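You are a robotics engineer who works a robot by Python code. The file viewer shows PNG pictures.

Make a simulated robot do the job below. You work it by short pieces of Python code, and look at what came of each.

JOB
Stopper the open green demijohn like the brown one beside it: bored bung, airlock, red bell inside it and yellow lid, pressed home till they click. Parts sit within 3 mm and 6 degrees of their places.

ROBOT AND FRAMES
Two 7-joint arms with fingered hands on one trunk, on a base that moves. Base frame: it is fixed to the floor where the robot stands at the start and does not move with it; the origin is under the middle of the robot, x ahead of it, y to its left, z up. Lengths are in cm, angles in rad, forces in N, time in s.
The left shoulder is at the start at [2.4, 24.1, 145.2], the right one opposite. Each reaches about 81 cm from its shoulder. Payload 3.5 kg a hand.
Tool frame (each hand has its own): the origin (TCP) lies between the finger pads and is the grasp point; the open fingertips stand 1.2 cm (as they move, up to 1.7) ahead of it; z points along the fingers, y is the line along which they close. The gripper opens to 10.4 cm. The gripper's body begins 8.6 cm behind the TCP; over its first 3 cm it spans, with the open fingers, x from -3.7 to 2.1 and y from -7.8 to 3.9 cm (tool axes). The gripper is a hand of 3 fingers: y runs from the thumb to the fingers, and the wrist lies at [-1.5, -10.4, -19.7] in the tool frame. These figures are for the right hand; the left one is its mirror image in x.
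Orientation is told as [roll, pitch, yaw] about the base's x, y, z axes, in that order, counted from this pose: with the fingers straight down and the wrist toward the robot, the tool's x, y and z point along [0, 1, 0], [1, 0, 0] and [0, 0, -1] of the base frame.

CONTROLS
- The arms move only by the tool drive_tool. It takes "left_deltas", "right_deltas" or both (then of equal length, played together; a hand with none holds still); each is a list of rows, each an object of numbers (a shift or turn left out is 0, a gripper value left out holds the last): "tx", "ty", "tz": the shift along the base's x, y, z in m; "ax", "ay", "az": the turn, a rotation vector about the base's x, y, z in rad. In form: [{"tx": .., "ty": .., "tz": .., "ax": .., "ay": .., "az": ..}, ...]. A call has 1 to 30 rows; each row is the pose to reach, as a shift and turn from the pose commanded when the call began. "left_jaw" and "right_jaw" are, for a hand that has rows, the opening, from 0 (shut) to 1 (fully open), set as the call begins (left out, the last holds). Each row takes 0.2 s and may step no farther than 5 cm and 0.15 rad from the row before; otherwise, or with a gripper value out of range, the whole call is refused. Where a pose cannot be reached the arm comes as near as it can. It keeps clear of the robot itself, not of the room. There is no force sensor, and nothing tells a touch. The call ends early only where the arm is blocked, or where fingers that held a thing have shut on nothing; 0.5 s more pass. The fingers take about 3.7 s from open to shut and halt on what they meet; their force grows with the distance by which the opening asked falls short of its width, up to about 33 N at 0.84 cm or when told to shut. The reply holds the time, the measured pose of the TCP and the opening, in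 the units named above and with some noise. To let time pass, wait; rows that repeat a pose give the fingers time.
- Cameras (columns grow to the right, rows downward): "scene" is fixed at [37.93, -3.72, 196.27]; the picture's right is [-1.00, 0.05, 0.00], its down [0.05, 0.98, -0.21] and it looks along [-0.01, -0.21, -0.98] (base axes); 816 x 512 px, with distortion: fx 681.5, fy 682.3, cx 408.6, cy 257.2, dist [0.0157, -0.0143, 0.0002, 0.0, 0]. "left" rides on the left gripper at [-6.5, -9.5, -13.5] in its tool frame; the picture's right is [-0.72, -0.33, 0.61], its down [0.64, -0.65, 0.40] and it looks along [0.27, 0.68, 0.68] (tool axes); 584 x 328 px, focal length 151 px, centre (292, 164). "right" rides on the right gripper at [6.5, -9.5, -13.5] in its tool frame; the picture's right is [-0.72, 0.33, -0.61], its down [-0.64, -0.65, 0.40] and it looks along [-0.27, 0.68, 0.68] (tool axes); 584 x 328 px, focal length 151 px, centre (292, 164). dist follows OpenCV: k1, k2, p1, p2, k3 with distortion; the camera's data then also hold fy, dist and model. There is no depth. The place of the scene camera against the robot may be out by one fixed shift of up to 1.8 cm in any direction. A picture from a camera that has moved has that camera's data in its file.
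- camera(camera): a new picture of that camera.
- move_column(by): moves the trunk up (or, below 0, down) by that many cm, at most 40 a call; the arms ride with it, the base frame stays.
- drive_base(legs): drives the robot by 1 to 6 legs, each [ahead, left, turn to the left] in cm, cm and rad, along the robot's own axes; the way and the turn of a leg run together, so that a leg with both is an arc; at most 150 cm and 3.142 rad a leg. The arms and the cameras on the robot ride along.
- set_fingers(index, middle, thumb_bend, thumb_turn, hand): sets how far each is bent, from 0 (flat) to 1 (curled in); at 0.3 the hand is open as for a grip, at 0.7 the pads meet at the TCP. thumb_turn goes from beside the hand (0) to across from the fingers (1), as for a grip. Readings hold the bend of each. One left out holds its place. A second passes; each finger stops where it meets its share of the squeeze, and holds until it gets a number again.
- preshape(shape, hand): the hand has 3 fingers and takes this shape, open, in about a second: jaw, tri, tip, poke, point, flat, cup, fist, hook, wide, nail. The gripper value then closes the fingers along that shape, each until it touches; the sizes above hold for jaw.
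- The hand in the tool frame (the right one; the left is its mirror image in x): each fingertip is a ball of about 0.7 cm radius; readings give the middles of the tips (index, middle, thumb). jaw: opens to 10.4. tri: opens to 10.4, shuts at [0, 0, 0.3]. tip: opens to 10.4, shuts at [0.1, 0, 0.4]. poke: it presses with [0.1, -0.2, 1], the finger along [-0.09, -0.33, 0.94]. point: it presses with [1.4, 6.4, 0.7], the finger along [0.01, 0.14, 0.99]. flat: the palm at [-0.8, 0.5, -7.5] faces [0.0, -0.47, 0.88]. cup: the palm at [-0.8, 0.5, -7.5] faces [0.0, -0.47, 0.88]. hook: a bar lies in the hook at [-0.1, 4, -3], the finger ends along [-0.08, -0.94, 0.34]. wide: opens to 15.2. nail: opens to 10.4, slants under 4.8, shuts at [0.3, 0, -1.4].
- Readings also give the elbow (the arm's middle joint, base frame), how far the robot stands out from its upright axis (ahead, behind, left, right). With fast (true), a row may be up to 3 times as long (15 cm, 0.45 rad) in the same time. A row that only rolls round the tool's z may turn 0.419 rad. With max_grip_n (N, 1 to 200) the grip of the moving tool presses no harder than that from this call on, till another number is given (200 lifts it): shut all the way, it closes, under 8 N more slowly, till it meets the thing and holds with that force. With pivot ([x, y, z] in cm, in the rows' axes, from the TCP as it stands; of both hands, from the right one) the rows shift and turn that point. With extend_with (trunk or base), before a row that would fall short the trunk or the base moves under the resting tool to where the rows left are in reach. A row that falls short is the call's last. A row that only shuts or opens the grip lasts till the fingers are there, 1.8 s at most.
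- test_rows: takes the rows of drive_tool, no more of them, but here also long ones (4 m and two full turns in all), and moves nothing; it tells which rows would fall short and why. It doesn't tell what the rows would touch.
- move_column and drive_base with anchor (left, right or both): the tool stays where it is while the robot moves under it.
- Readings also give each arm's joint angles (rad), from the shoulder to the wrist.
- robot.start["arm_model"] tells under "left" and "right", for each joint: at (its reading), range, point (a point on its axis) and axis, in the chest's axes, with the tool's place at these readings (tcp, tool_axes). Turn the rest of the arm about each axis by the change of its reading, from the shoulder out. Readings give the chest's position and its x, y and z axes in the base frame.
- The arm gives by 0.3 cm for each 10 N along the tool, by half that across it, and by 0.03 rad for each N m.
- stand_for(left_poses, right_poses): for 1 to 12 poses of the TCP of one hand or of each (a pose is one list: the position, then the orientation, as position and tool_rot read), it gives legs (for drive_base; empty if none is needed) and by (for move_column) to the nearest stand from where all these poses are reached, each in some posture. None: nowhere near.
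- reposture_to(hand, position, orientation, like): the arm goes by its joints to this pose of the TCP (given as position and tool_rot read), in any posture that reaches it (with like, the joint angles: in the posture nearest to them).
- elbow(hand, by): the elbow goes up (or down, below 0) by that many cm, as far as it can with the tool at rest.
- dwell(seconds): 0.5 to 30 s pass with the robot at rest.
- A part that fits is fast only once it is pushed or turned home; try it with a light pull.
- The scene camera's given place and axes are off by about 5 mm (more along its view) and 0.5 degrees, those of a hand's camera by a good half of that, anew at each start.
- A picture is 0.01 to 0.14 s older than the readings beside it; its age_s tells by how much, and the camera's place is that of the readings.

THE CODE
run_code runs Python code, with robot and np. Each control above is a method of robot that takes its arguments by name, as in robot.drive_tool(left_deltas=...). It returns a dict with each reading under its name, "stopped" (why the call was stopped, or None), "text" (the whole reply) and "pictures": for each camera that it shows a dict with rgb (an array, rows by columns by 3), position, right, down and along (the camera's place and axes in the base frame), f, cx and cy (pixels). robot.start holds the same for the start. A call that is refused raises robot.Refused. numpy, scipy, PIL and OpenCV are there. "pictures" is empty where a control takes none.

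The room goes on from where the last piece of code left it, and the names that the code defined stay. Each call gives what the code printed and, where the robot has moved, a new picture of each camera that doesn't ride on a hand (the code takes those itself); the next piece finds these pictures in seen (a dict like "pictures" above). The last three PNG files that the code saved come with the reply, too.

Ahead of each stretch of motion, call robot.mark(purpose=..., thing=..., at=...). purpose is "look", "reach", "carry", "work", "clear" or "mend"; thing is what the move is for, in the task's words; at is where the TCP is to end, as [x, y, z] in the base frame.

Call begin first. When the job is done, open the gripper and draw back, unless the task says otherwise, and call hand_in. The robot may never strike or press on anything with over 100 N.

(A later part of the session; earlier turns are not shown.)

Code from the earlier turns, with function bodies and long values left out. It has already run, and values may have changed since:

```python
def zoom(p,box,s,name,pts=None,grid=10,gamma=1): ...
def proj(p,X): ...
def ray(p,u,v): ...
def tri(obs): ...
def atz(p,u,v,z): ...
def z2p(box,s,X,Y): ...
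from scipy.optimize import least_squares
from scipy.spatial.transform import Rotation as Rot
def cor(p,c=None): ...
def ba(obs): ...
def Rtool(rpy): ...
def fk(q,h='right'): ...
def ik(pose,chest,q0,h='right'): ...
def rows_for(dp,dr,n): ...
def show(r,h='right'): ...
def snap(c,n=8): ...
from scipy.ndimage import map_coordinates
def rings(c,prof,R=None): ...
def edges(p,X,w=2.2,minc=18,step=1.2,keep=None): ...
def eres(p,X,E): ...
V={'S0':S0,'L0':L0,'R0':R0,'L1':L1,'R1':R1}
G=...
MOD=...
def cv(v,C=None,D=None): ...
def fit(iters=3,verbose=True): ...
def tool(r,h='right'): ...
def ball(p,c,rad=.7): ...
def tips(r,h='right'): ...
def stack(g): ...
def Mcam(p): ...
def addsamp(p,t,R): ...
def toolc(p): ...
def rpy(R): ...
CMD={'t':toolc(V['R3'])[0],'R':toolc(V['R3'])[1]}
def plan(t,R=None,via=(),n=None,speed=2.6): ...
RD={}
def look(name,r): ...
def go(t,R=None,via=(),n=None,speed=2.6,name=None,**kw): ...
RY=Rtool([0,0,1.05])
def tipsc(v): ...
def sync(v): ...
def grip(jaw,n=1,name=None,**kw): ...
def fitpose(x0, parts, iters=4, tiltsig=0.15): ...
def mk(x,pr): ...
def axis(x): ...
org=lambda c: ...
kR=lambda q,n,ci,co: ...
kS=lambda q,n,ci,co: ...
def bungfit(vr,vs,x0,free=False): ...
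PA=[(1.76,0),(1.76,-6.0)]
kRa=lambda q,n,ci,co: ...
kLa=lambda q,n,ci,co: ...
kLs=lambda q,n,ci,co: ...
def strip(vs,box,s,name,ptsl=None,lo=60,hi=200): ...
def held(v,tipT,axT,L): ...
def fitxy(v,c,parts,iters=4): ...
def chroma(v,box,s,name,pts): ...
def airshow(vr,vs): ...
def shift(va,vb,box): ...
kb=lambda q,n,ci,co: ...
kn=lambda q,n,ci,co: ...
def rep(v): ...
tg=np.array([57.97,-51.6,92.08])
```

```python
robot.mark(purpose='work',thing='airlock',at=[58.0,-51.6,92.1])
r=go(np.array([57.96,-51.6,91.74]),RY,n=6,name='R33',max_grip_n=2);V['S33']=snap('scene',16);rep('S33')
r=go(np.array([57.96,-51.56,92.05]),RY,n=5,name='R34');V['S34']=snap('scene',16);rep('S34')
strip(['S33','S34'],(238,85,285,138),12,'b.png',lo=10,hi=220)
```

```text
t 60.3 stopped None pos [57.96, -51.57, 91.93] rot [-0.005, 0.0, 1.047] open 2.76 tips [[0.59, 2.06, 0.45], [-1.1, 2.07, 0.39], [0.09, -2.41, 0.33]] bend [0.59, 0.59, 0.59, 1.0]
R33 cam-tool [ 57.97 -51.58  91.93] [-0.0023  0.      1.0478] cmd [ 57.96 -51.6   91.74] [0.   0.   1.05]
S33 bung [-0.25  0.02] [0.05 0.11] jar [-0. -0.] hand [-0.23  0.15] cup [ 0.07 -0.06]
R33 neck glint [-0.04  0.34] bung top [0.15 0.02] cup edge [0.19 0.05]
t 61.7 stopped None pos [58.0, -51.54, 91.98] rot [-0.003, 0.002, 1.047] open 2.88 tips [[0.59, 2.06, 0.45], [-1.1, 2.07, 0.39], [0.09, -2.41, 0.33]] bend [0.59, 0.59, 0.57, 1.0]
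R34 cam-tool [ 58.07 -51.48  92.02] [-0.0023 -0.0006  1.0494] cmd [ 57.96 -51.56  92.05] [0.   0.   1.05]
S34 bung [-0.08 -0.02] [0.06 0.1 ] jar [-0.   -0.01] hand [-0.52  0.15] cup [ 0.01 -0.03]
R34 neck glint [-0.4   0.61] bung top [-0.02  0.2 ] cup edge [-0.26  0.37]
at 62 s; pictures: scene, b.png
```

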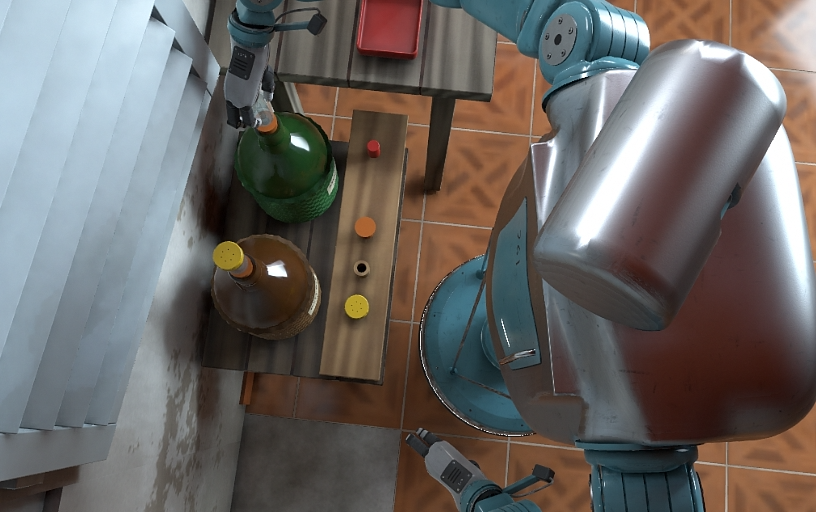

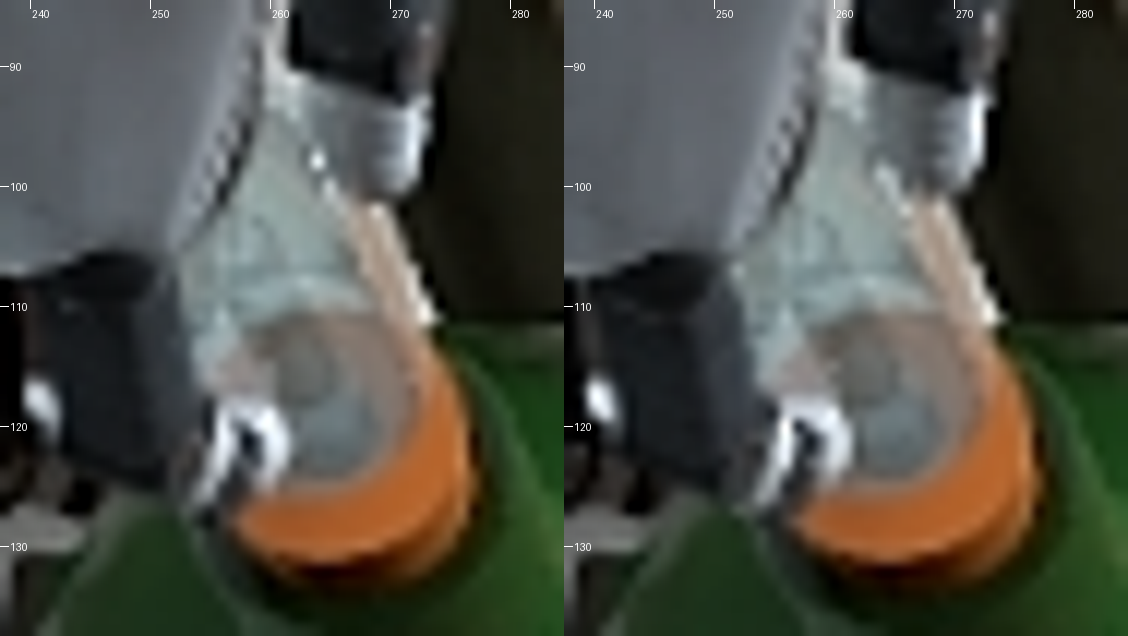

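```python
r=go(np.array([57.95,-51.56,92.33]),RY,n=5,name='R35');V['S35']=snap('scene',16);rep('S35')
strip(['S34','S35'],(238,85,285,138),12,'b.png',lo=10,hi=220)
```

```text
t 63.0 stopped None pos [58.06, -51.55, 92.38] rot [-0.002, 0.001, 1.046] open 2.89 tips [[0.59, 2.06, 0.45], [-1.1, 2.07, 0.39], [0.09, -2.41, 0.33]] bend [0.59, 0.59, 0.57, 1.0]
R35 cam-tool [ 58.05 -51.51  92.34] [-0.0021  0.0008  1.0472] cmd [ 57.95 -51.56  92.33] [0.   0.   1.05]
S35 bung [-0.47 -0.93] [ 0.1  -0.19] jar [-0. -0.] hand [-1.17 -1.42] cup [-0.15 -1.06]
R35 neck glint [-1.39  0.69] bung top [-0.47  0.08] cup edge [-0.63  0.49]
at 63 s; pictures: scene, b.png
```

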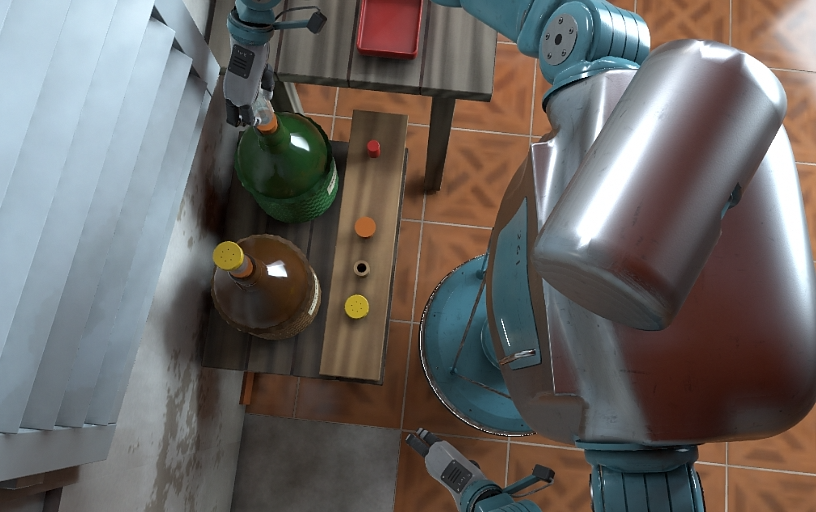

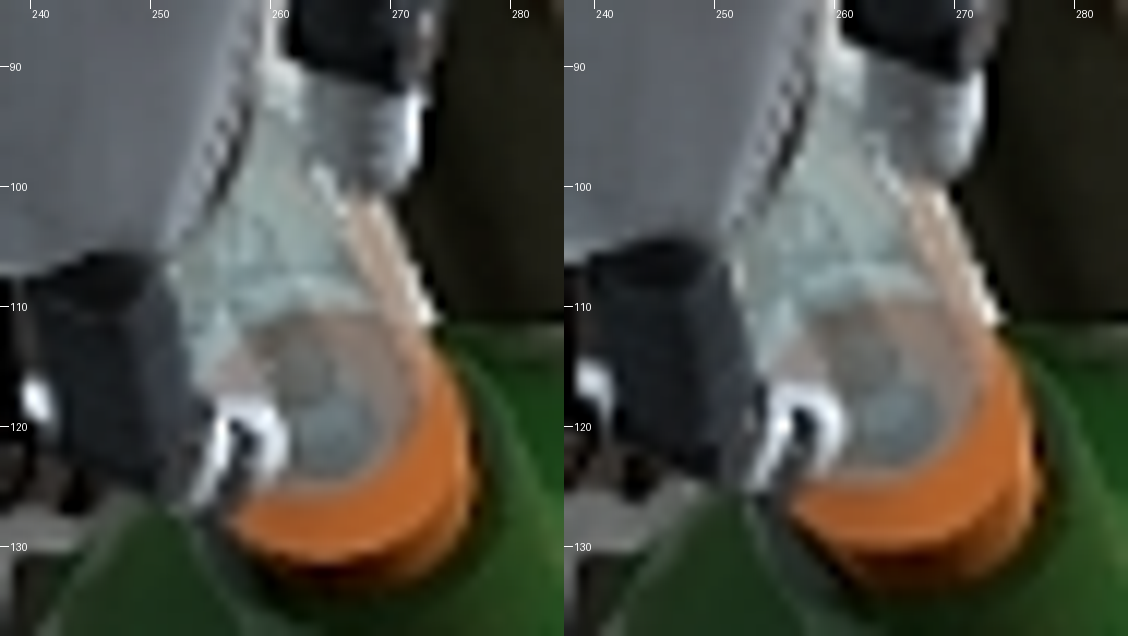

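```python
FEAT=[([G['rx'],G['ry'],73.5],20),([G['sx'],G['sy'],73.5],17),([G['ox'],G['oy'],93.7],14),([G['ox'],G['oy'],85.5],11),([G['nx']-2.1,G['ny']-.95,84.8],None)]
def cammove(va,vb):
    p=cv(va);X=[];D=[]
    fe=list(FEAT)+[(atz(cv('R8'),310,298,75),10),(atz(cv('R8'),224,76,70.84),8),(atz(cv('R8'),116,285,70.84),10)]
    for c,w in fe:
        u,v=proj(p,c)[0].round().astype(int)
        box=(u-6,v-4,u+2,v+12) if w is None else (u-w,v-w,u+w,v+w)
        if box[3]>326:continue
        a=V[va]['rgb'].astype(float);b=V[vb]['rgb'].astype(float)[box[1]-8:box[3]+8,box[0]-8:box[2]+8];ys,xs=np.mgrid[box[1]:box[3],box[0]:box[2]]
        f=lambda d:np.concatenate([(d[2]*map_coordinates(b[...,k],[ys-box[1]+8+d[1],xs-box[0]+8+d[0]],order=3,mode='nearest')-a[ys,xs,k]).ravel() for k in range(3)])
        X.append(c);D.append(least_squares(f,[.01,.01,1]).x[:2])
    X=np.array(X,float);D=np.array(D);t=toolc(V[va])[0]
    def f(x):
        R=Rot.from_rotvec(x[3:]).as_matrix();q=dict(p);q['position']=t+x[:3]+R@(p['position']-t)
        for k in ['right','down','along']:q[k]=R@p[k]
        return np.r_[(proj(q,X)-proj(p,X)-D).ravel()/.05,x[3:]/.01]
    s=least_squares(f,np.zeros(6),loss='soft_l1');print(va,vb,'TCP moved',s.x[:3].round(2),s.x[3:].round(4),'rms',(s.fun[:-3].std()*.05).round(2));return s.x
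for a,b,c in [('R9','R10',-.75),('R10','R11',1.24),('R11','R12',0),('R19','R20',-.65),('R20','R21',1.1),('R23','R24',1.03),('R26','R27',1.43),('R28','R29',1),('R30','R31',-.65),('R31','R32',.53),('R32','R33',.06),('R33','R34',.31),('R34','R35',.28)]:
    print('cmd dz',c,end=' ');cammove(a,b)
```

```text
cmd dz -0.75 R9 R10 TCP moved [ 0.15  0.04 -0.12] [ 0.0086 -0.0045  0.0024] rms 0.2
cmd dz 1.24 R10 R11 TCP moved [-0.06 -0.08  0.1 ] [-0.0072  0.008   0.0001] rms 0.16
cmd dz 0 R11 R12 TCP moved [ 0.03 -0.06  0.36] [-0.002  -0.003  -0.0013] rms 0.14
cmd dz -0.65 R19 R20 TCP moved [ 0.15  0.06 -0.16] [-0.0006 -0.0011 -0.0002] rms 0.15
cmd dz 1.1 R20 R21 TCP moved [-0.07 -0.11  0.39] [-0.003   0.0027 -0.0004] rms 0.2
cmd dz 1.03 R23 R24 TCP moved [-0.07 -0.05  0.33] [-0.0058  0.0044  0.0003] rms 0.29
cmd dz 1.43 R26 R27 TCP moved [ 0.04 -0.1   0.29] [-0.0053  0.0083 -0.0012] rms 0.21
cmd dz 1 R28 R29 TCP moved [-0.16 -0.09  0.92] [ 0.0046 -0.007  -0.002 ] rms 0.95
cmd dz -0.65 R30 R31 TCP moved [ 0.03  0.02 -0.19] [ 0.004  -0.0018  0.0009] rms 0.14
cmd dz 0.53 R31 R32 TCP moved [-0.02  0.01  0.06] [-0.0016  0.0021  0.0002] rms 0.1
cmd dz 0.06 R32 R33 TCP moved [-0.06 -0.    0.06] [-0.0003  0.0002 -0.0007] rms 0.16
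cmd dz 0.31 R33 R34 TCP moved [0.03 0.05 0.06] [-0.0013  0.0015  0.0004] rms 0.09
cmd dz 0.28 R34 R35 TCP moved [-0.02 -0.04  0.36] [-0.0025 -0.0024 -0.0015] rms 0.09
at 63 s; pictures: none, as the robot has not moved
```

```python
robot.mark(purpose='mend',thing='bored bung',at=[58.1,-51.6,92.0])
r=go(np.array([57.96,-51.57,95.0]),RY,n=5,max_grip_n=15)
r=go(np.array([57.92,-51.75,91.25]),RY,via=[np.array([57.96,-51.56,92.5]),np.array([57.96,-51.56,92.0])],n=10,name='R36');V['S36']=snap('scene',16);rep('S36')
robot.mark(purpose='work',thing='airlock',at=[58.0,-51.5,92.1])
r=go(np.array([57.96,-51.53,92.06]),RY,n=6,name='R37');V['S37']=snap('scene',16);rep('S37')
cammove('R35','R36');cammove('R36','R37')
strip(['S36','S37'],(238,85,285,138),12,'b.png',lo=10,hi=220)
```

```text
t 64.5 stopped None pos [58.08, -51.6, 94.9] rot [-0.002, 0.003, 1.046] open 2.66 tips [[0.66, 1.93, 0.45], [-1.13, 2.03, 0.42], [0.07, -2.29, 0.31]] bend [0.6, 0.61, 0.58, 1.0]
t 67.0 stopped None pos [58.05, -51.6, 91.91] rot [-0.003, -0.003, 1.048] open 2.73 tips [[0.56, 2.01, 0.44], [-1.13, 2.03, 0.42], [0.08, -2.2, 0.27]] bend [0.6, 0.6, 0.58, 1.0]
R36 cam-tool [ 57.98 -51.55  91.95] [-0.0039 -0.0045  1.05  ] cmd [ 57.92 -51.75  91.25] [0.   0.   1.05]
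S36 bung [-0.37 -0.05] [0.04 0.09] jar [-0.   -0.01] hand [-0.36 -0.38] cup [-0.05 -0.13]
R36 neck glint [-0.37  0.35] bung top [-0.13 -0.22] cup edge [-0.11 -0.14]
t 68.2 stopped None pos [57.96, -51.63, 92.04] rot [-0.003, 0.004, 1.049] open 2.7 tips [[0.56, 2.01, 0.44], [-1.13, 2.03, 0.42], [0.16, -2.36, 0.34]] bend [0.6, 0.6, 0.58, 1.0]
R37 cam-tool [ 58.08 -51.49  92.  ] [-0.0026  0.0034  1.0488] cmd [ 57.96 -51.53  92.06] [0.   0.   1.05]
S37 bung [-0.21  0.  ] [0.08 0.13] jar [-0.   -0.01] hand [-0.33  0.01] cup [-0.02  0.03]
R37 neck glint [-0.42  0.5 ] bung top [ 0.08 -0.05] cup edge [-0.3  0.2]
R35 R36 TCP moved [ 0.04 -0.01 -0.48] [ 0.007  -0.0022  0.0021] rms 0.13
R36 R37 TCP moved [-0.01  0.06  0.12] [-0.0065  0.0049  0.0002] rms 0.13
at 68 s; pictures: scene, b.png
```

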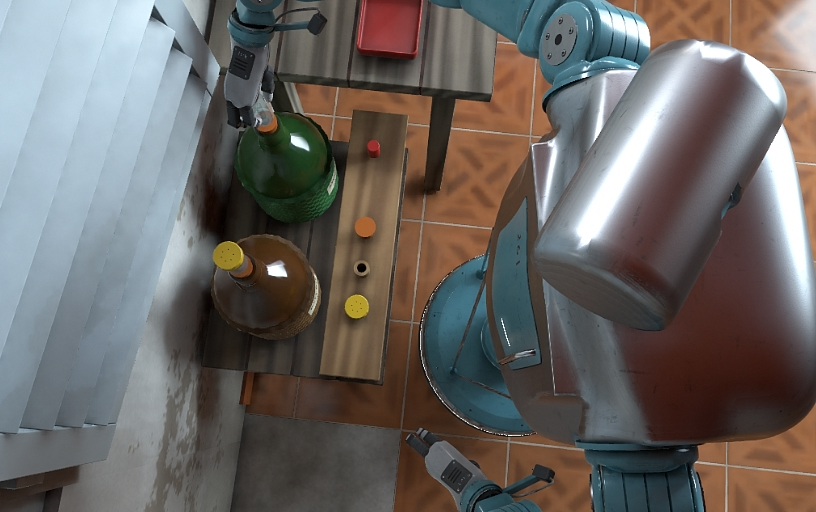

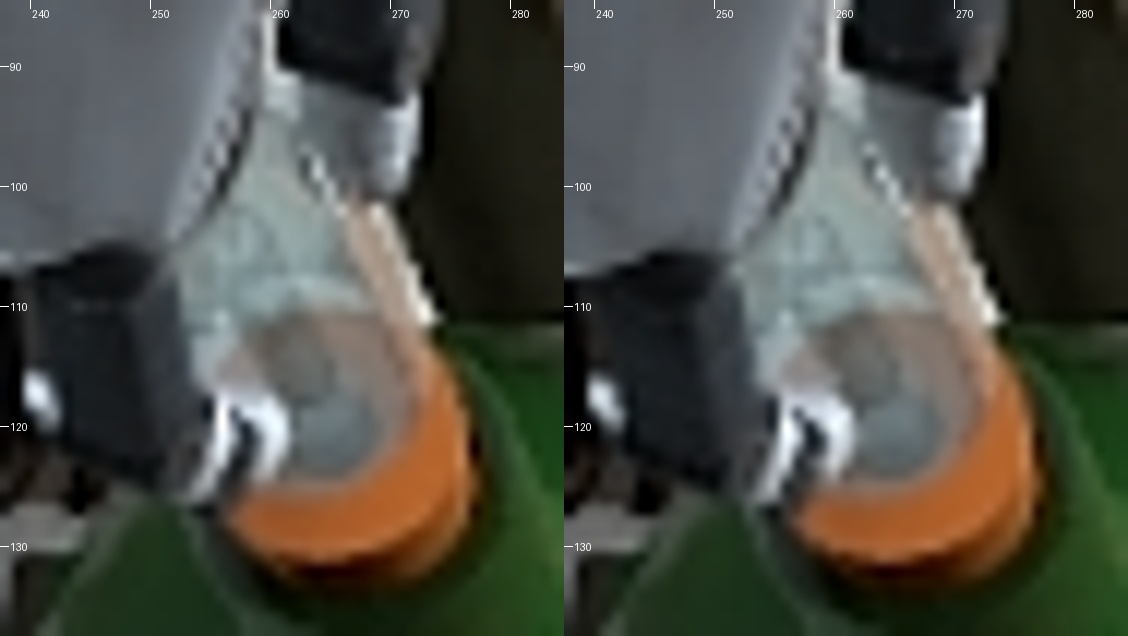

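```python
robot.mark(purpose='clear',thing='airlock',at=[58.0,-51.5,97.5])
r=grip(0.55,name='R38');V['S38']=snap('scene',16);rep('S38');cammove('R37','R38');cammove('R35','R38')
for v in ['R34','R35','R36','R37','R38']:
    q=RD[v];p_,_,_=fk(q['right_joint angles']);print(v,q['right_position'],(np.array(q['chest axes']).T@p_).round(2),q['right_joint angles'],q['chest axes'][0][2])
strip(['S37','S38'],(238,85,285,138),12,'b.png',lo=10,hi=220);strip(['R37','R38'],(240,165,315,228),10,'a.png',lo=20,hi=220)
```

```text
t 69.7 stopped None pos [57.96, -51.63, 92.02] rot [-0.003, 0.002, 1.049] open 5.63 tips [[0.71, 3.52, 0.4], [-1.07, 3.65, 0.32], [0.03, -3.65, 0.29]] bend [0.48, 0.48, 0.49, 1.0]
R38 cam-tool [ 58.09 -51.51  91.99] [-0.0022  0.0025  1.0475] cmd [ 57.96 -51.53  92.06] [0.   0.   1.05]
S38 bung [-0.19 -0.02] [0.07 0.11] jar [-0.   -0.01] hand [-2.79 -1.64] cup [-0.02  0.02]
R38 neck glint [-0.25  0.82] bung top [ 0.18 -0.11] cup edge [-0.19  0.24]
R37 R38 TCP moved [ 0.    0.   -0.01] [ 0.0001  0.0005 -0.0015] rms 0.09
R35 R38 TCP moved [ 0.02  0.05 -0.37] [0.0005 0.0035 0.0008] rms 0.09
R34 [58.0, -51.54, 91.98] [ 45.66 -33.93 -33.15] [0.599, 0.86, -0.358, 1.501, 1.428, -1.332, -0.887] -0.0936
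R35 [58.06, -51.55, 92.38] [ 45.65 -34.04 -32.86] [0.602, 0.864, -0.356, 1.506, 1.428, -1.337, -0.88] -0.0936
R36 [58.05, -51.6, 91.91] [ 45.74 -34.1  -33.29] [0.593, 0.859, -0.353, 1.494, 1.431, -1.326, -0.899] -0.0927
R37 [57.96, -51.63, 92.04] [ 45.66 -33.96 -33.16] [0.599, 0.86, -0.358, 1.503, 1.424, -1.333, -0.887] -0.0936
R38 [57.96, -51.63, 92.02] [ 45.7  -34.04 -33.13] [0.599, 0.86, -0.356, 1.501, 1.424, -1.333, -0.887] -0.0935
at 70 s; pictures: scene, b.png, a.png
```

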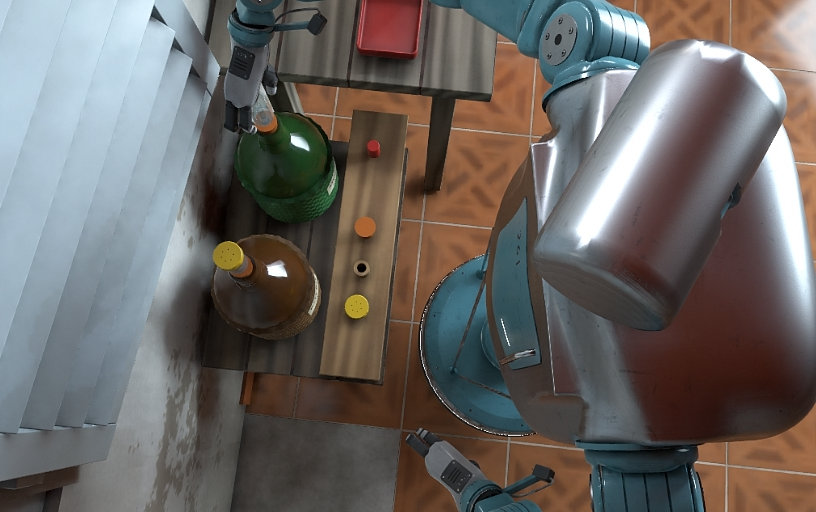

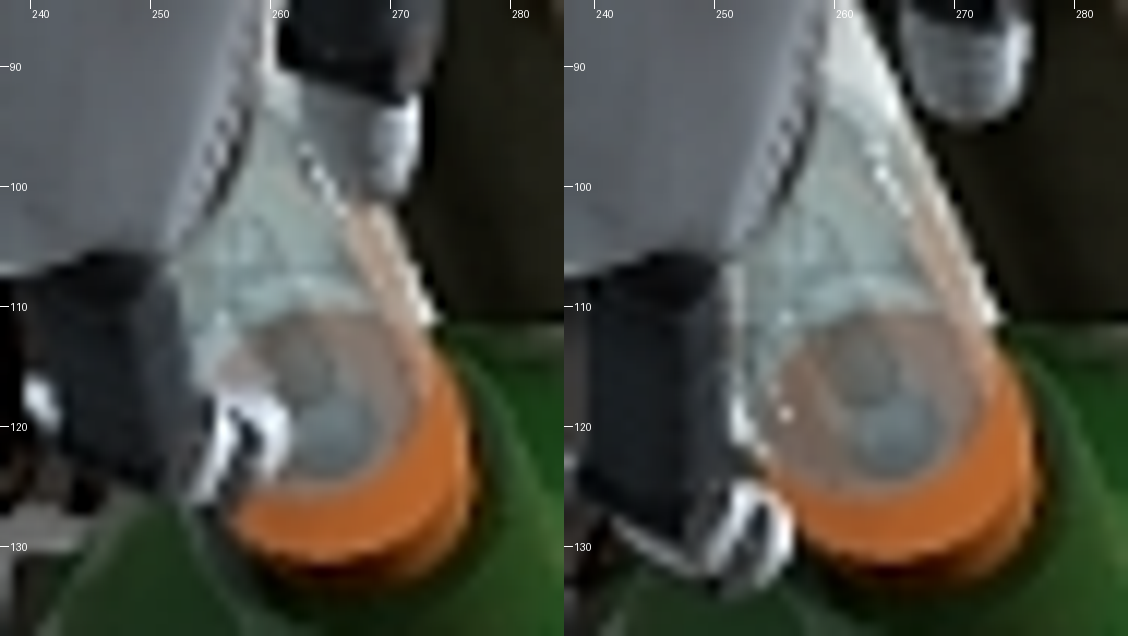

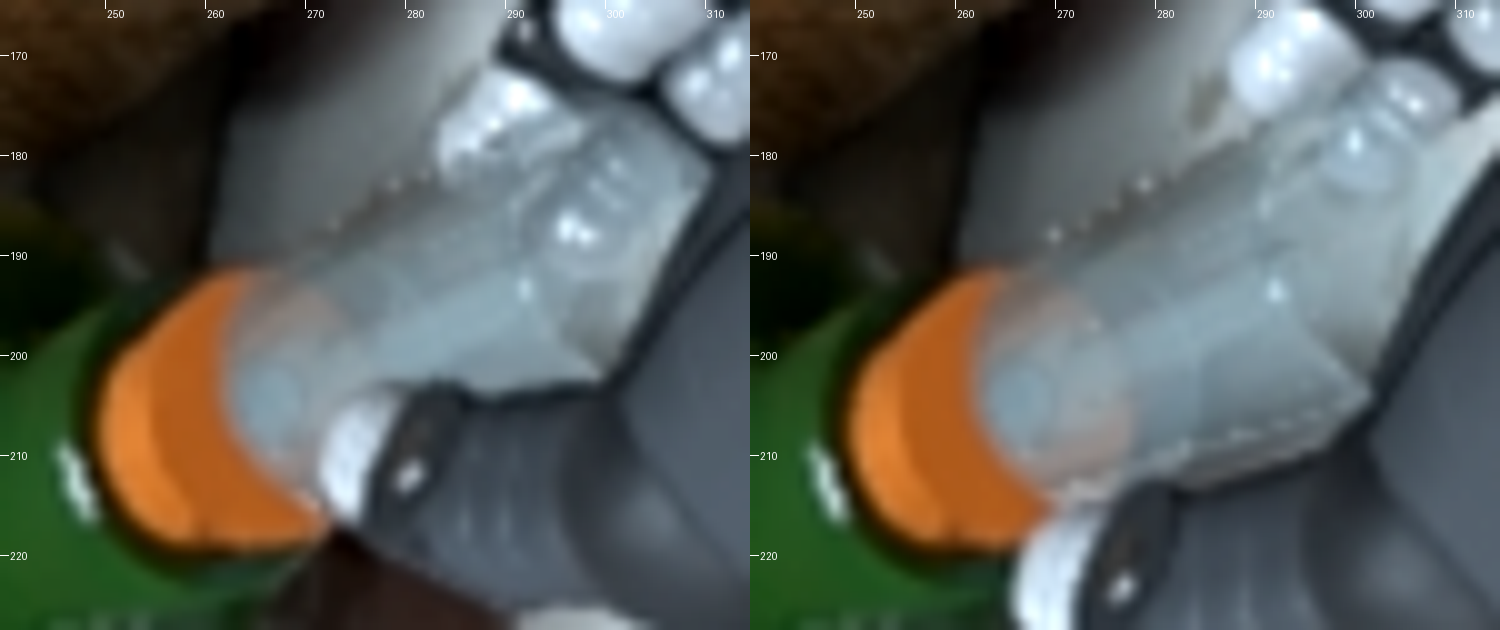

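```python
robot.mark(purpose='work',thing='airlock',at=[58.0,-51.5,92.6])
r=grip(0,name='R39',max_grip_n=1.5);V['S39']=snap('scene',16);rep('S39')
strip(['S38','S39'],(238,85,285,138),12,'b.png',lo=10,hi=220);strip(['R34','R39'],(240,165,315,228),10,'a.png',lo=20,hi=220)
```

```text
t 71.2 stopped None pos [58.0, -51.61, 92.01] rot [-0.003, 0.002, 1.049] open 2.96 tips [[0.64, 2.14, 0.33], [-1.13, 2.1, 0.35], [0.02, -2.45, 0.26]] bend [0.59, 0.59, 0.57, 1.0]
R39 cam-tool [ 58.12 -51.48  91.98] [-0.0017  0.0021  1.0482] cmd [ 57.96 -51.53  92.06] [0.   0.   1.05]
S39 bung [-0.21  0.02] [0.06 0.08] jar [-0.   -0.01] hand [-0.69  0.08] cup [ 0.06 -0.08]
R39 neck glint [-0.83  0.41] bung top [-0.15  0.23] cup edge [-0.49  0.47]
at 71 s; pictures: scene, b.png, a.png
```

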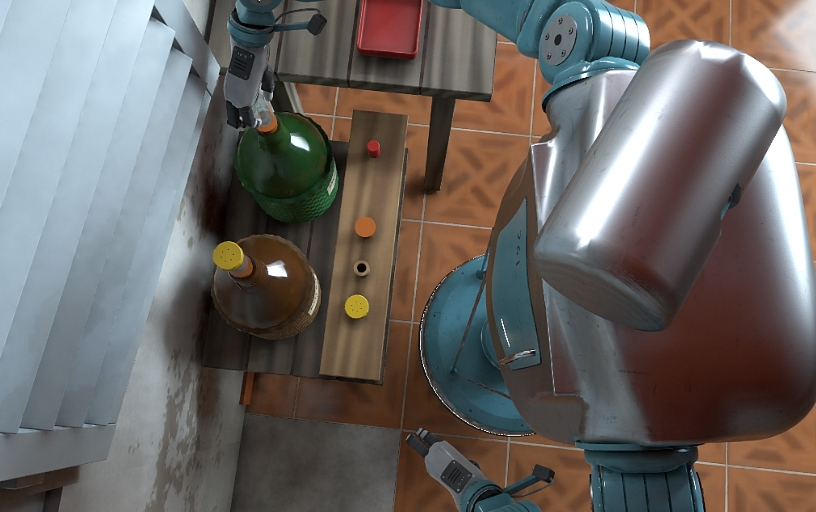

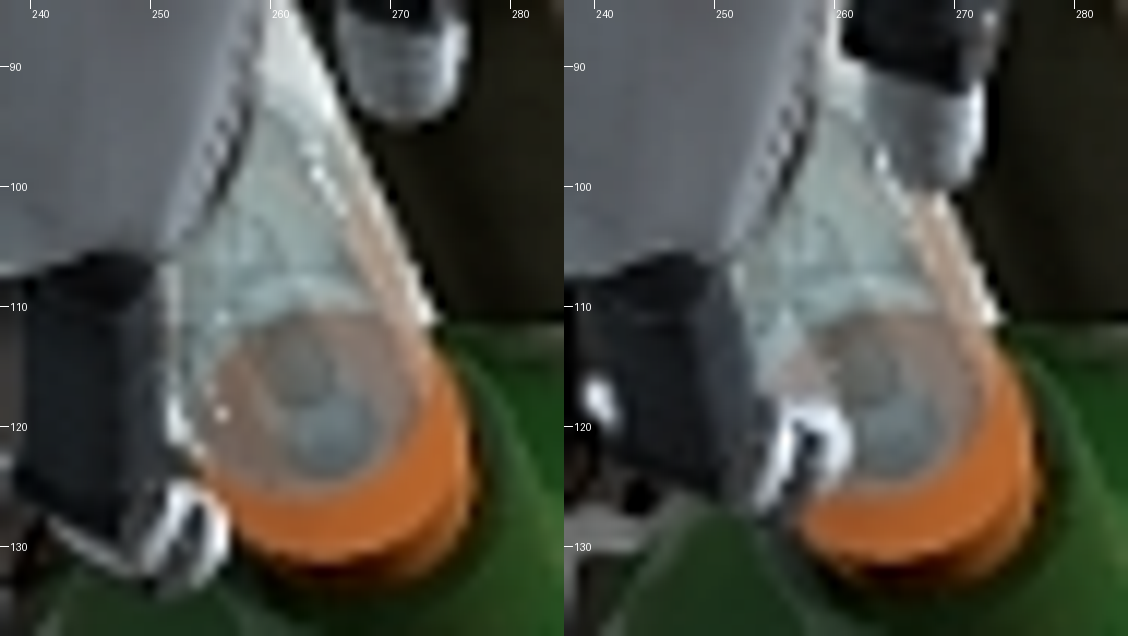

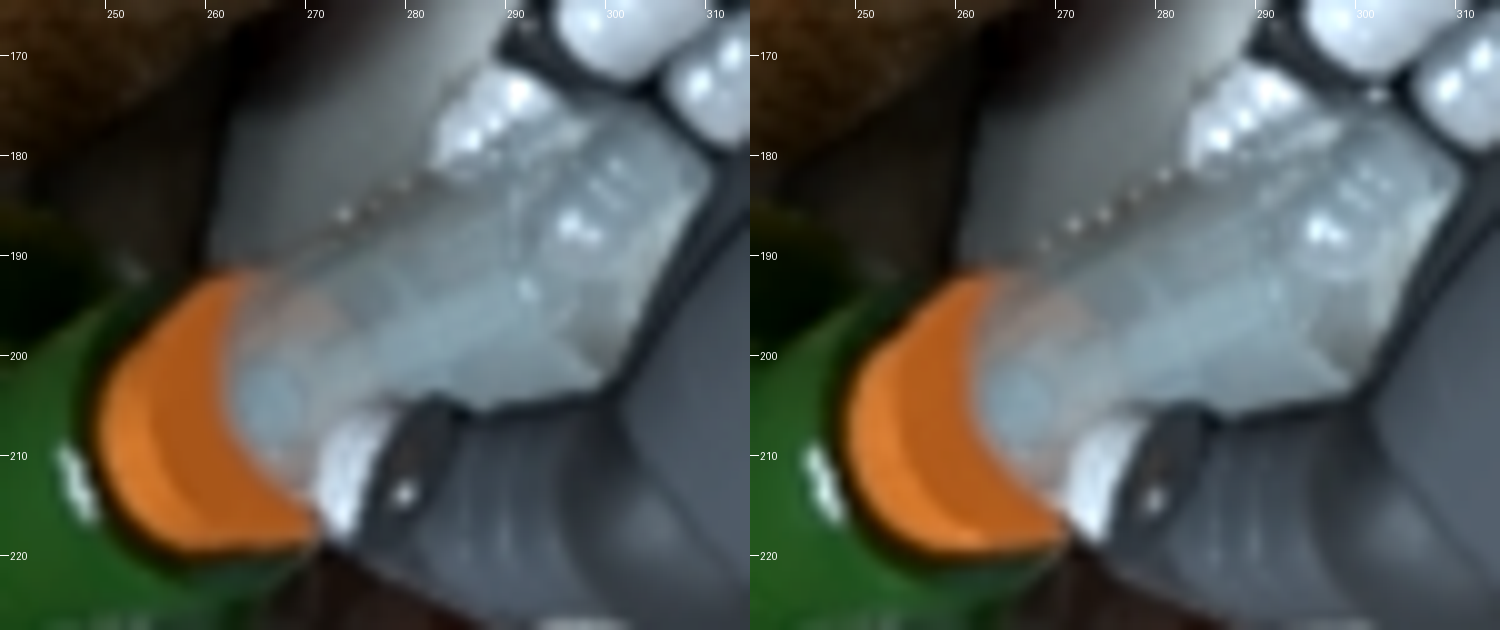

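```python
r=go(CMD['t']+[0,0,.15],RY,n=4,name='R40');V['S40']=snap('scene',16);rep('S40');cammove('R38','R39');cammove('R39','R40')
```

```text
t 72.1 stopped None pos [58.01, -51.6, 92.04] rot [-0.003, 0.004, 1.049] open 2.96 tips [[0.64, 2.14, 0.33], [-1.13, 2.1, 0.35], [0.02, -2.45, 0.26]] bend [0.59, 0.59, 0.57, 1.0]
R40 cam-tool [ 58.12 -51.48  92.02] [-0.0021  0.0029  1.0477] cmd [ 57.96 -51.53  92.21] [0.   0.   1.05]
S40 bung [-0.24  0.02] [0.07 0.07] jar [-0.   -0.01] hand [-0.81  0.05] cup [ 0.   -0.05]
R40 neck glint [-0.89  0.41] bung top [-0.14  0.15] cup edge [-0.55  0.52]
R38 R39 TCP moved [ 0.04  0.02 -0.01] [ 0.0012 -0.0002  0.0007] rms 0.08
R39 R40 TCP moved [-0.01 -0.    0.04] [-0.0009 -0.0005 -0.0005] rms 0.08
at 72 s; pictures: scene
```

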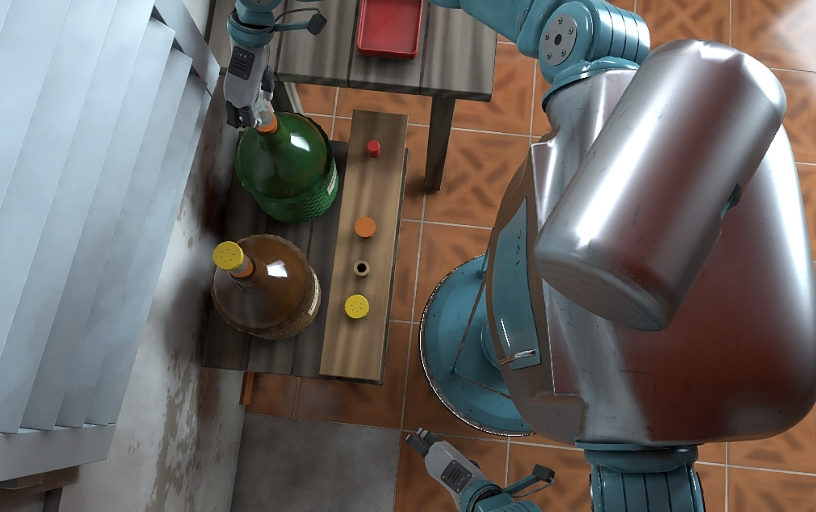

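```python
robot.mark(purpose='clear',thing='airlock',at=[58.0,-51.5,97.5])
r=grip(0.52,name='R41');V['S41']=snap('scene',16);rep('S41');cammove('R40','R41')
```

```text
t 73.5 stopped None pos [58.15, -51.49, 92.21] rot [-0.003, 0.002, 1.049] open 5.34 tips [[0.56, 3.46, 0.43], [-1.19, 3.49, 0.39], [0.03, -3.5, 0.27]] bend [0.49, 0.49, 0.51, 1.0]
R41 cam-tool [ 58.1  -51.64  92.29] [-0.0032  0.0017  1.047 ] cmd [ 57.96 -51.53  92.21] [0.   0.   1.05]
S41 bung [-0.19 -0.01] [0.06 0.13] jar [-0.   -0.01] hand [ 0.36 -1.67] cup [-0.01  0.01]
R41 neck glint [-1.2   0.88] bung top [-0.5   0.05] cup edge [-1.18  0.58]
R40 R41 TCP moved [-0.01  0.03  0.14] [-0.0015 -0.0009 -0.0004] rms 0.11
at 74 s; pictures: scene
```

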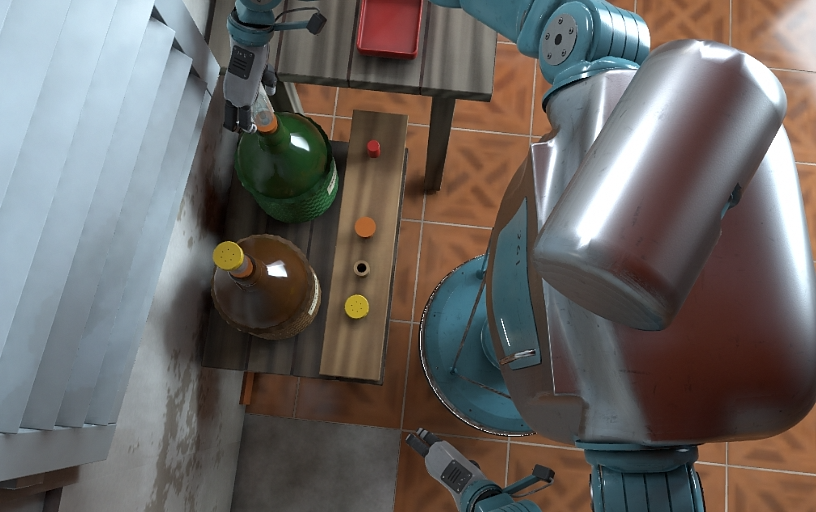

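```python
OFF=np.array([-.2,-.12,0])
tg=np.array([G['rx'],G['ry'],G['zs']+G['rh']-.18])-RY@OFF-[.1,0,0]
robot.mark(purpose='reach',thing='red bell',at=tg.round(1).tolist())
via=[CMD['t']+[0,0,4.0],CMD['t']+[-.3,0,6.2],np.array([50,-51.3,97]),tg+[.5,0,13]]
rows,Q,_=plan(tg+[0,0,4],RY,via);print(Q.round(1).tolist());tx=robot.test_rows(right_deltas=rows)['text'];print(tx[:30])
if tx.startswith('every'):
    r=go(tg+[0,0,4],RY,via,name='R42');V['S42']=snap('scene',16);V['L42']=snap('left');print(r['right_elbow'])
    p=cv('R42');zoom(p,(235,160,315,235),11,'a.png',pts=proj(p,MOD['bell'](G))[::4],gamma=.8)
    XA=np.r_[58.19,-51.8,94.1,0,0]
    p=cv('S42');zoom(p,(236,82,288,142),16,'b.png',pts=proj(p,mk(XA,PA+[(.6,-1.5)]))[::6],gamma=1.3)
```

```text
[[58.0, -51.5, 92.7], [58.0, -51.5, 93.9], [57.9, -51.5, 95.9], [57.0, -51.5, 97.9], [54.1, -51.4, 97.8], [51.1, -51.3, 96.7], [48.2, -51.2, 94.8], [45.7, -51.1, 92.4], [43.4, -51.0, 89.8], [41.7, -50.9, 87.1], [40.7, -50.9, 84.3], [40.4, -50.9, 81.8], [40.3, -50.9, 79.9], [40.2, -50.9, 78.6], [40.2, -50.9, 78.2]]
every row is in reach
right fi
t 77.0 stopped None pos [40.35, -50.93, 78.11] rot [-0.003, 0.002, 1.049] open 5.33 tips [[0.56, 3.46, 0.43], [-1.19, 3.49, 0.39], [0.03, -3.5, 0.27]] bend [0.49, 0.49, 0.51, 1.0]
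R42 cam-tool [ 40.35 -50.92  77.97] [-0.0038  0.0012  1.0479] cmd [ 40.22 -50.89  78.19] [0.   0.   1.05]
[10.14, -65.1, 106.6]
at 77 s; pictures: scene, a.png, b.png
```

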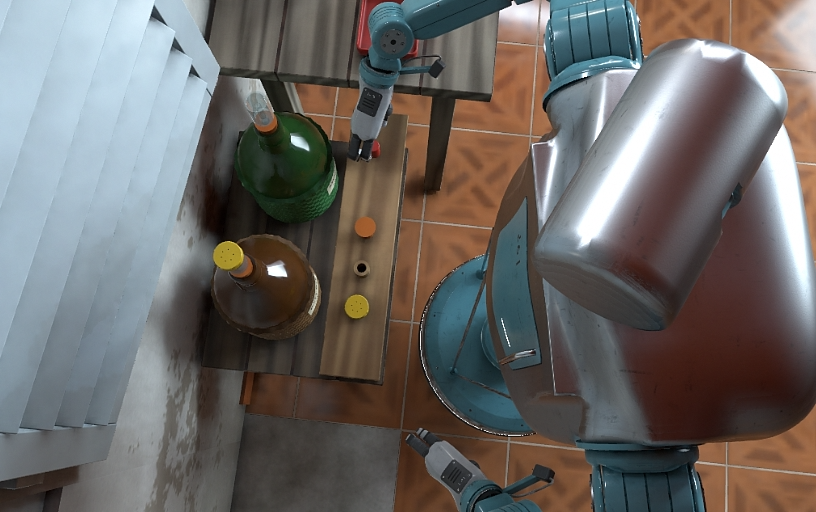

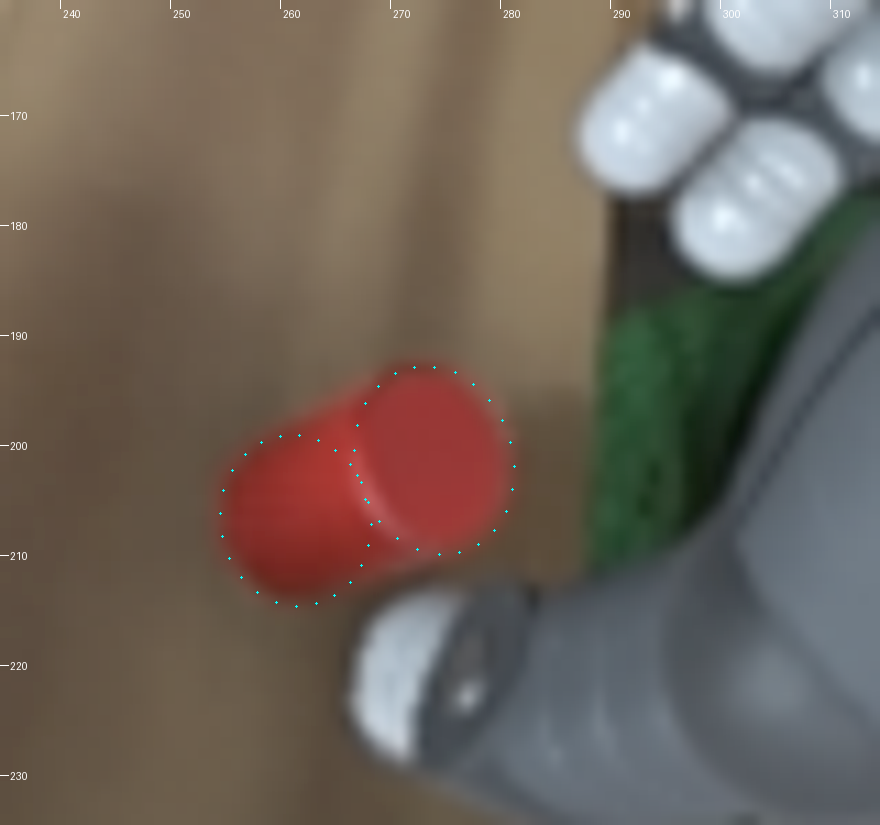

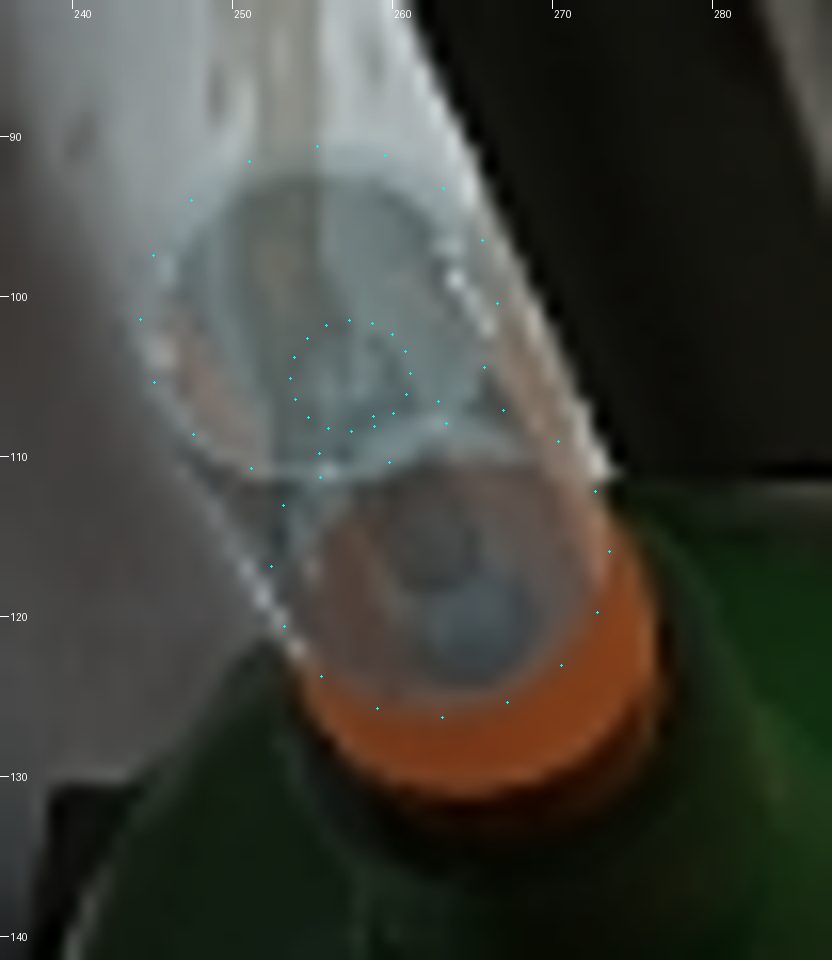

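```python
PR=[(G['rr'],0),(G['rr'],-G['rh'])]
c=fitxy('R42',[G['rx'],G['ry'],G['zs']+G['rh']],[(PR,2.2,None)]);print(c)
t=toolc(V['R42'])[0];t[2]=78.06
tg=CMD['t']+(c-[0,0,.2]-RY@OFF-t)
r=go(tg,RY,n=5,name='R43',right_jaw=0.36)
c2=fitxy('R43',c,[(PR,2.2,None)]);print(c2,RY.T@(c2-toolc(V['R43'])[0]))
p=cv('R43');zoom(p,(250,160,320,230),12,'a.png',pts=proj(p,MOD['bell'](G))[::4],gamma=.8)
if np.linalg.norm(c2-c)<.3 and abs(r['right_position'][2]-tg[2])<.35:
    r=grip(0,name='R44',max_grip_n=5)
    p=cv('R44');zoom(p,(250,160,320,230),12,'b.png',pts=proj(p,MOD['bell'](G))[::4],gamma=.8)
```

```text
[ 40.41305869 -51.06482515  74.37406061]
t 78.5 stopped None pos [40.26, -50.94, 74.22] rot [-0.003, 0.002, 1.049] open 3.94 tips [[0.56, 2.66, 0.41], [-1.06, 2.64, 0.38], [-0.08, -2.58, 0.3]] bend [0.55, 0.55, 0.56, 1.0]
R43 cam-tool [ 40.32 -50.76  74.31] [-0.0015  0.0026  1.0462] cmd [ 40.17 -50.83  74.31] [0.   0.   1.05]
[ 40.62971505 -50.8901866   74.37406061] [-0.33138572  0.04399204 -0.05964525]
t 80.6 stopped None pos [40.26, -50.94, 74.26] rot [-0.003, 0.002, 1.049] open 1.66 tips [[0.63, 1.27, 0.34], [-1.08, 1.66, 0.39], [-0.08, -1.75, 0.32]] bend [0.66, 0.64, 0.63, 1.0]
R44 cam-tool [ 40.32 -50.77  74.34] [-0.002   0.0027  1.0464] cmd [ 40.17 -50.83  74.31] [0.   0.   1.05]
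at 81 s; pictures: scene, a.png, b.png
```

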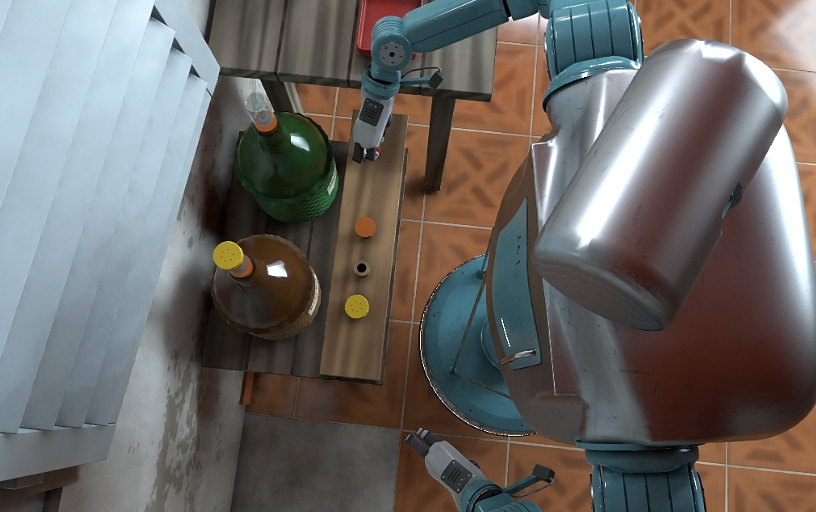

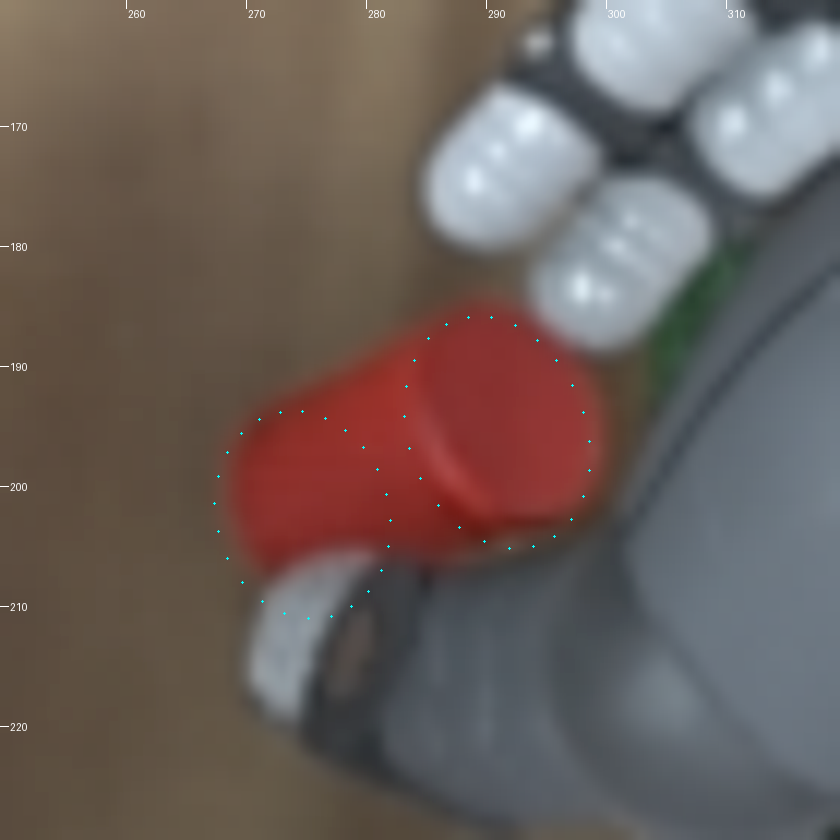

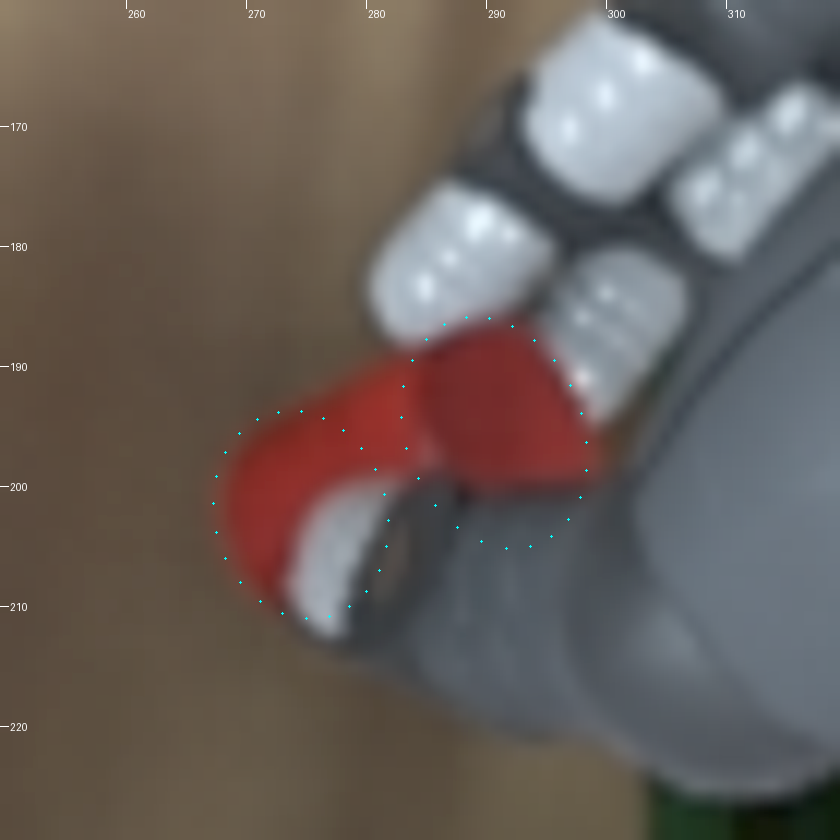

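```python
AX=np.array([58.19,-51.8,94.1])
tg=AX+[0,0,4.8]-RY@[-.25,-.12,0]-[.13,0,0]
robot.mark(purpose='carry',thing='red bell',at=[round(tg[0],1),round(tg[1],1),95.5])
via=[CMD['t']+[0,0,8],np.array([43,-51,96]),np.array([52,-51.4,100.3])]
rows,Q,_=plan(tg,RY,via);print(Q.round(1).tolist());tx=robot.test_rows(right_deltas=rows)['text'];print(tx[:30])
if tx.startswith('every'):
    r=go(tg,RY,via,name='R45');V['S45']=snap('scene',16);V['R45']=snap('right',16)
    red=lambda c:c[0]>1.5*c[1] and c[0]>1.5*c[2]
    kr=lambda q,n,ci,co:red(ci) and not red(co) and not(q[0]>271 and q[1]>196)
    ks=lambda q,n,ci,co:red(ci) and not red(co) and n[0]>-.1
    xr=fitpose(np.r_[toolc(V['R45'])[0]+RY@[-.25,-.12,-.15],0,0],[('R45',PR,2.2,kr),('S45',PR,1.8,ks)],tiltsig=.05);print('bottom',xr[:3]-G['rh']*axis(xr))
    X=np.vstack([mk(xr,PR),mk(XA,PA+[(.6,-1.5)])])
    p=cv('R45');zoom(p,(230,165,315,235),12,'a.png',pts=proj(p,X)[::6])
    p=cv('S45');zoom(p,(230,70,288,138),15,'b.png',pts=proj(p,X)[::6])
```

```text
[[40.2, -50.8, 74.7], [40.2, -50.8, 75.9], [40.2, -50.8, 77.7], [40.2, -50.8, 80.1], [40.5, -50.8, 82.9], [41.0, -50.9, 85.9], [41.6, -50.9, 89.2], [42.6, -51.0, 92.5], [44.2, -51.1, 95.5], [46.7, -51.2, 97.7], [49.5, -51.3, 99.0], [52.2, -51.4, 99.7], [54.6, -51.5, 99.7], [56.4, -51.5, 99.3], [57.5, -51.6, 99.0], [57.9, -51.6, 98.9]]
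every row is in reach
right fi
t 84.1 stopped None pos [57.95, -51.73, 98.9] rot [0.005, -0.002, 1.048] open 1.45 tips [[0.62, 1.25, 0.35], [-1.09, 1.42, 0.32], [-0.08, -1.75, 0.32]] bend [0.67, 0.64, 0.63, 1.0]
R45 cam-tool [ 57.89 -51.71  98.85] [ 0.0038 -0.0027  1.0492] cmd [ 57.9  -51.57  98.9 ] [0.   0.   1.05]
pose [ 58.13 -52.03  98.75] tilt deg [-0.5  0.6] sd [0.034 0.018 0.023 0.006 0.01 ] [(43, 0.15), (27, 0.41)]
bottom [ 58.09131989 -52.06404039  95.21489627]
at 84 s; pictures: scene, a.png, b.png
```

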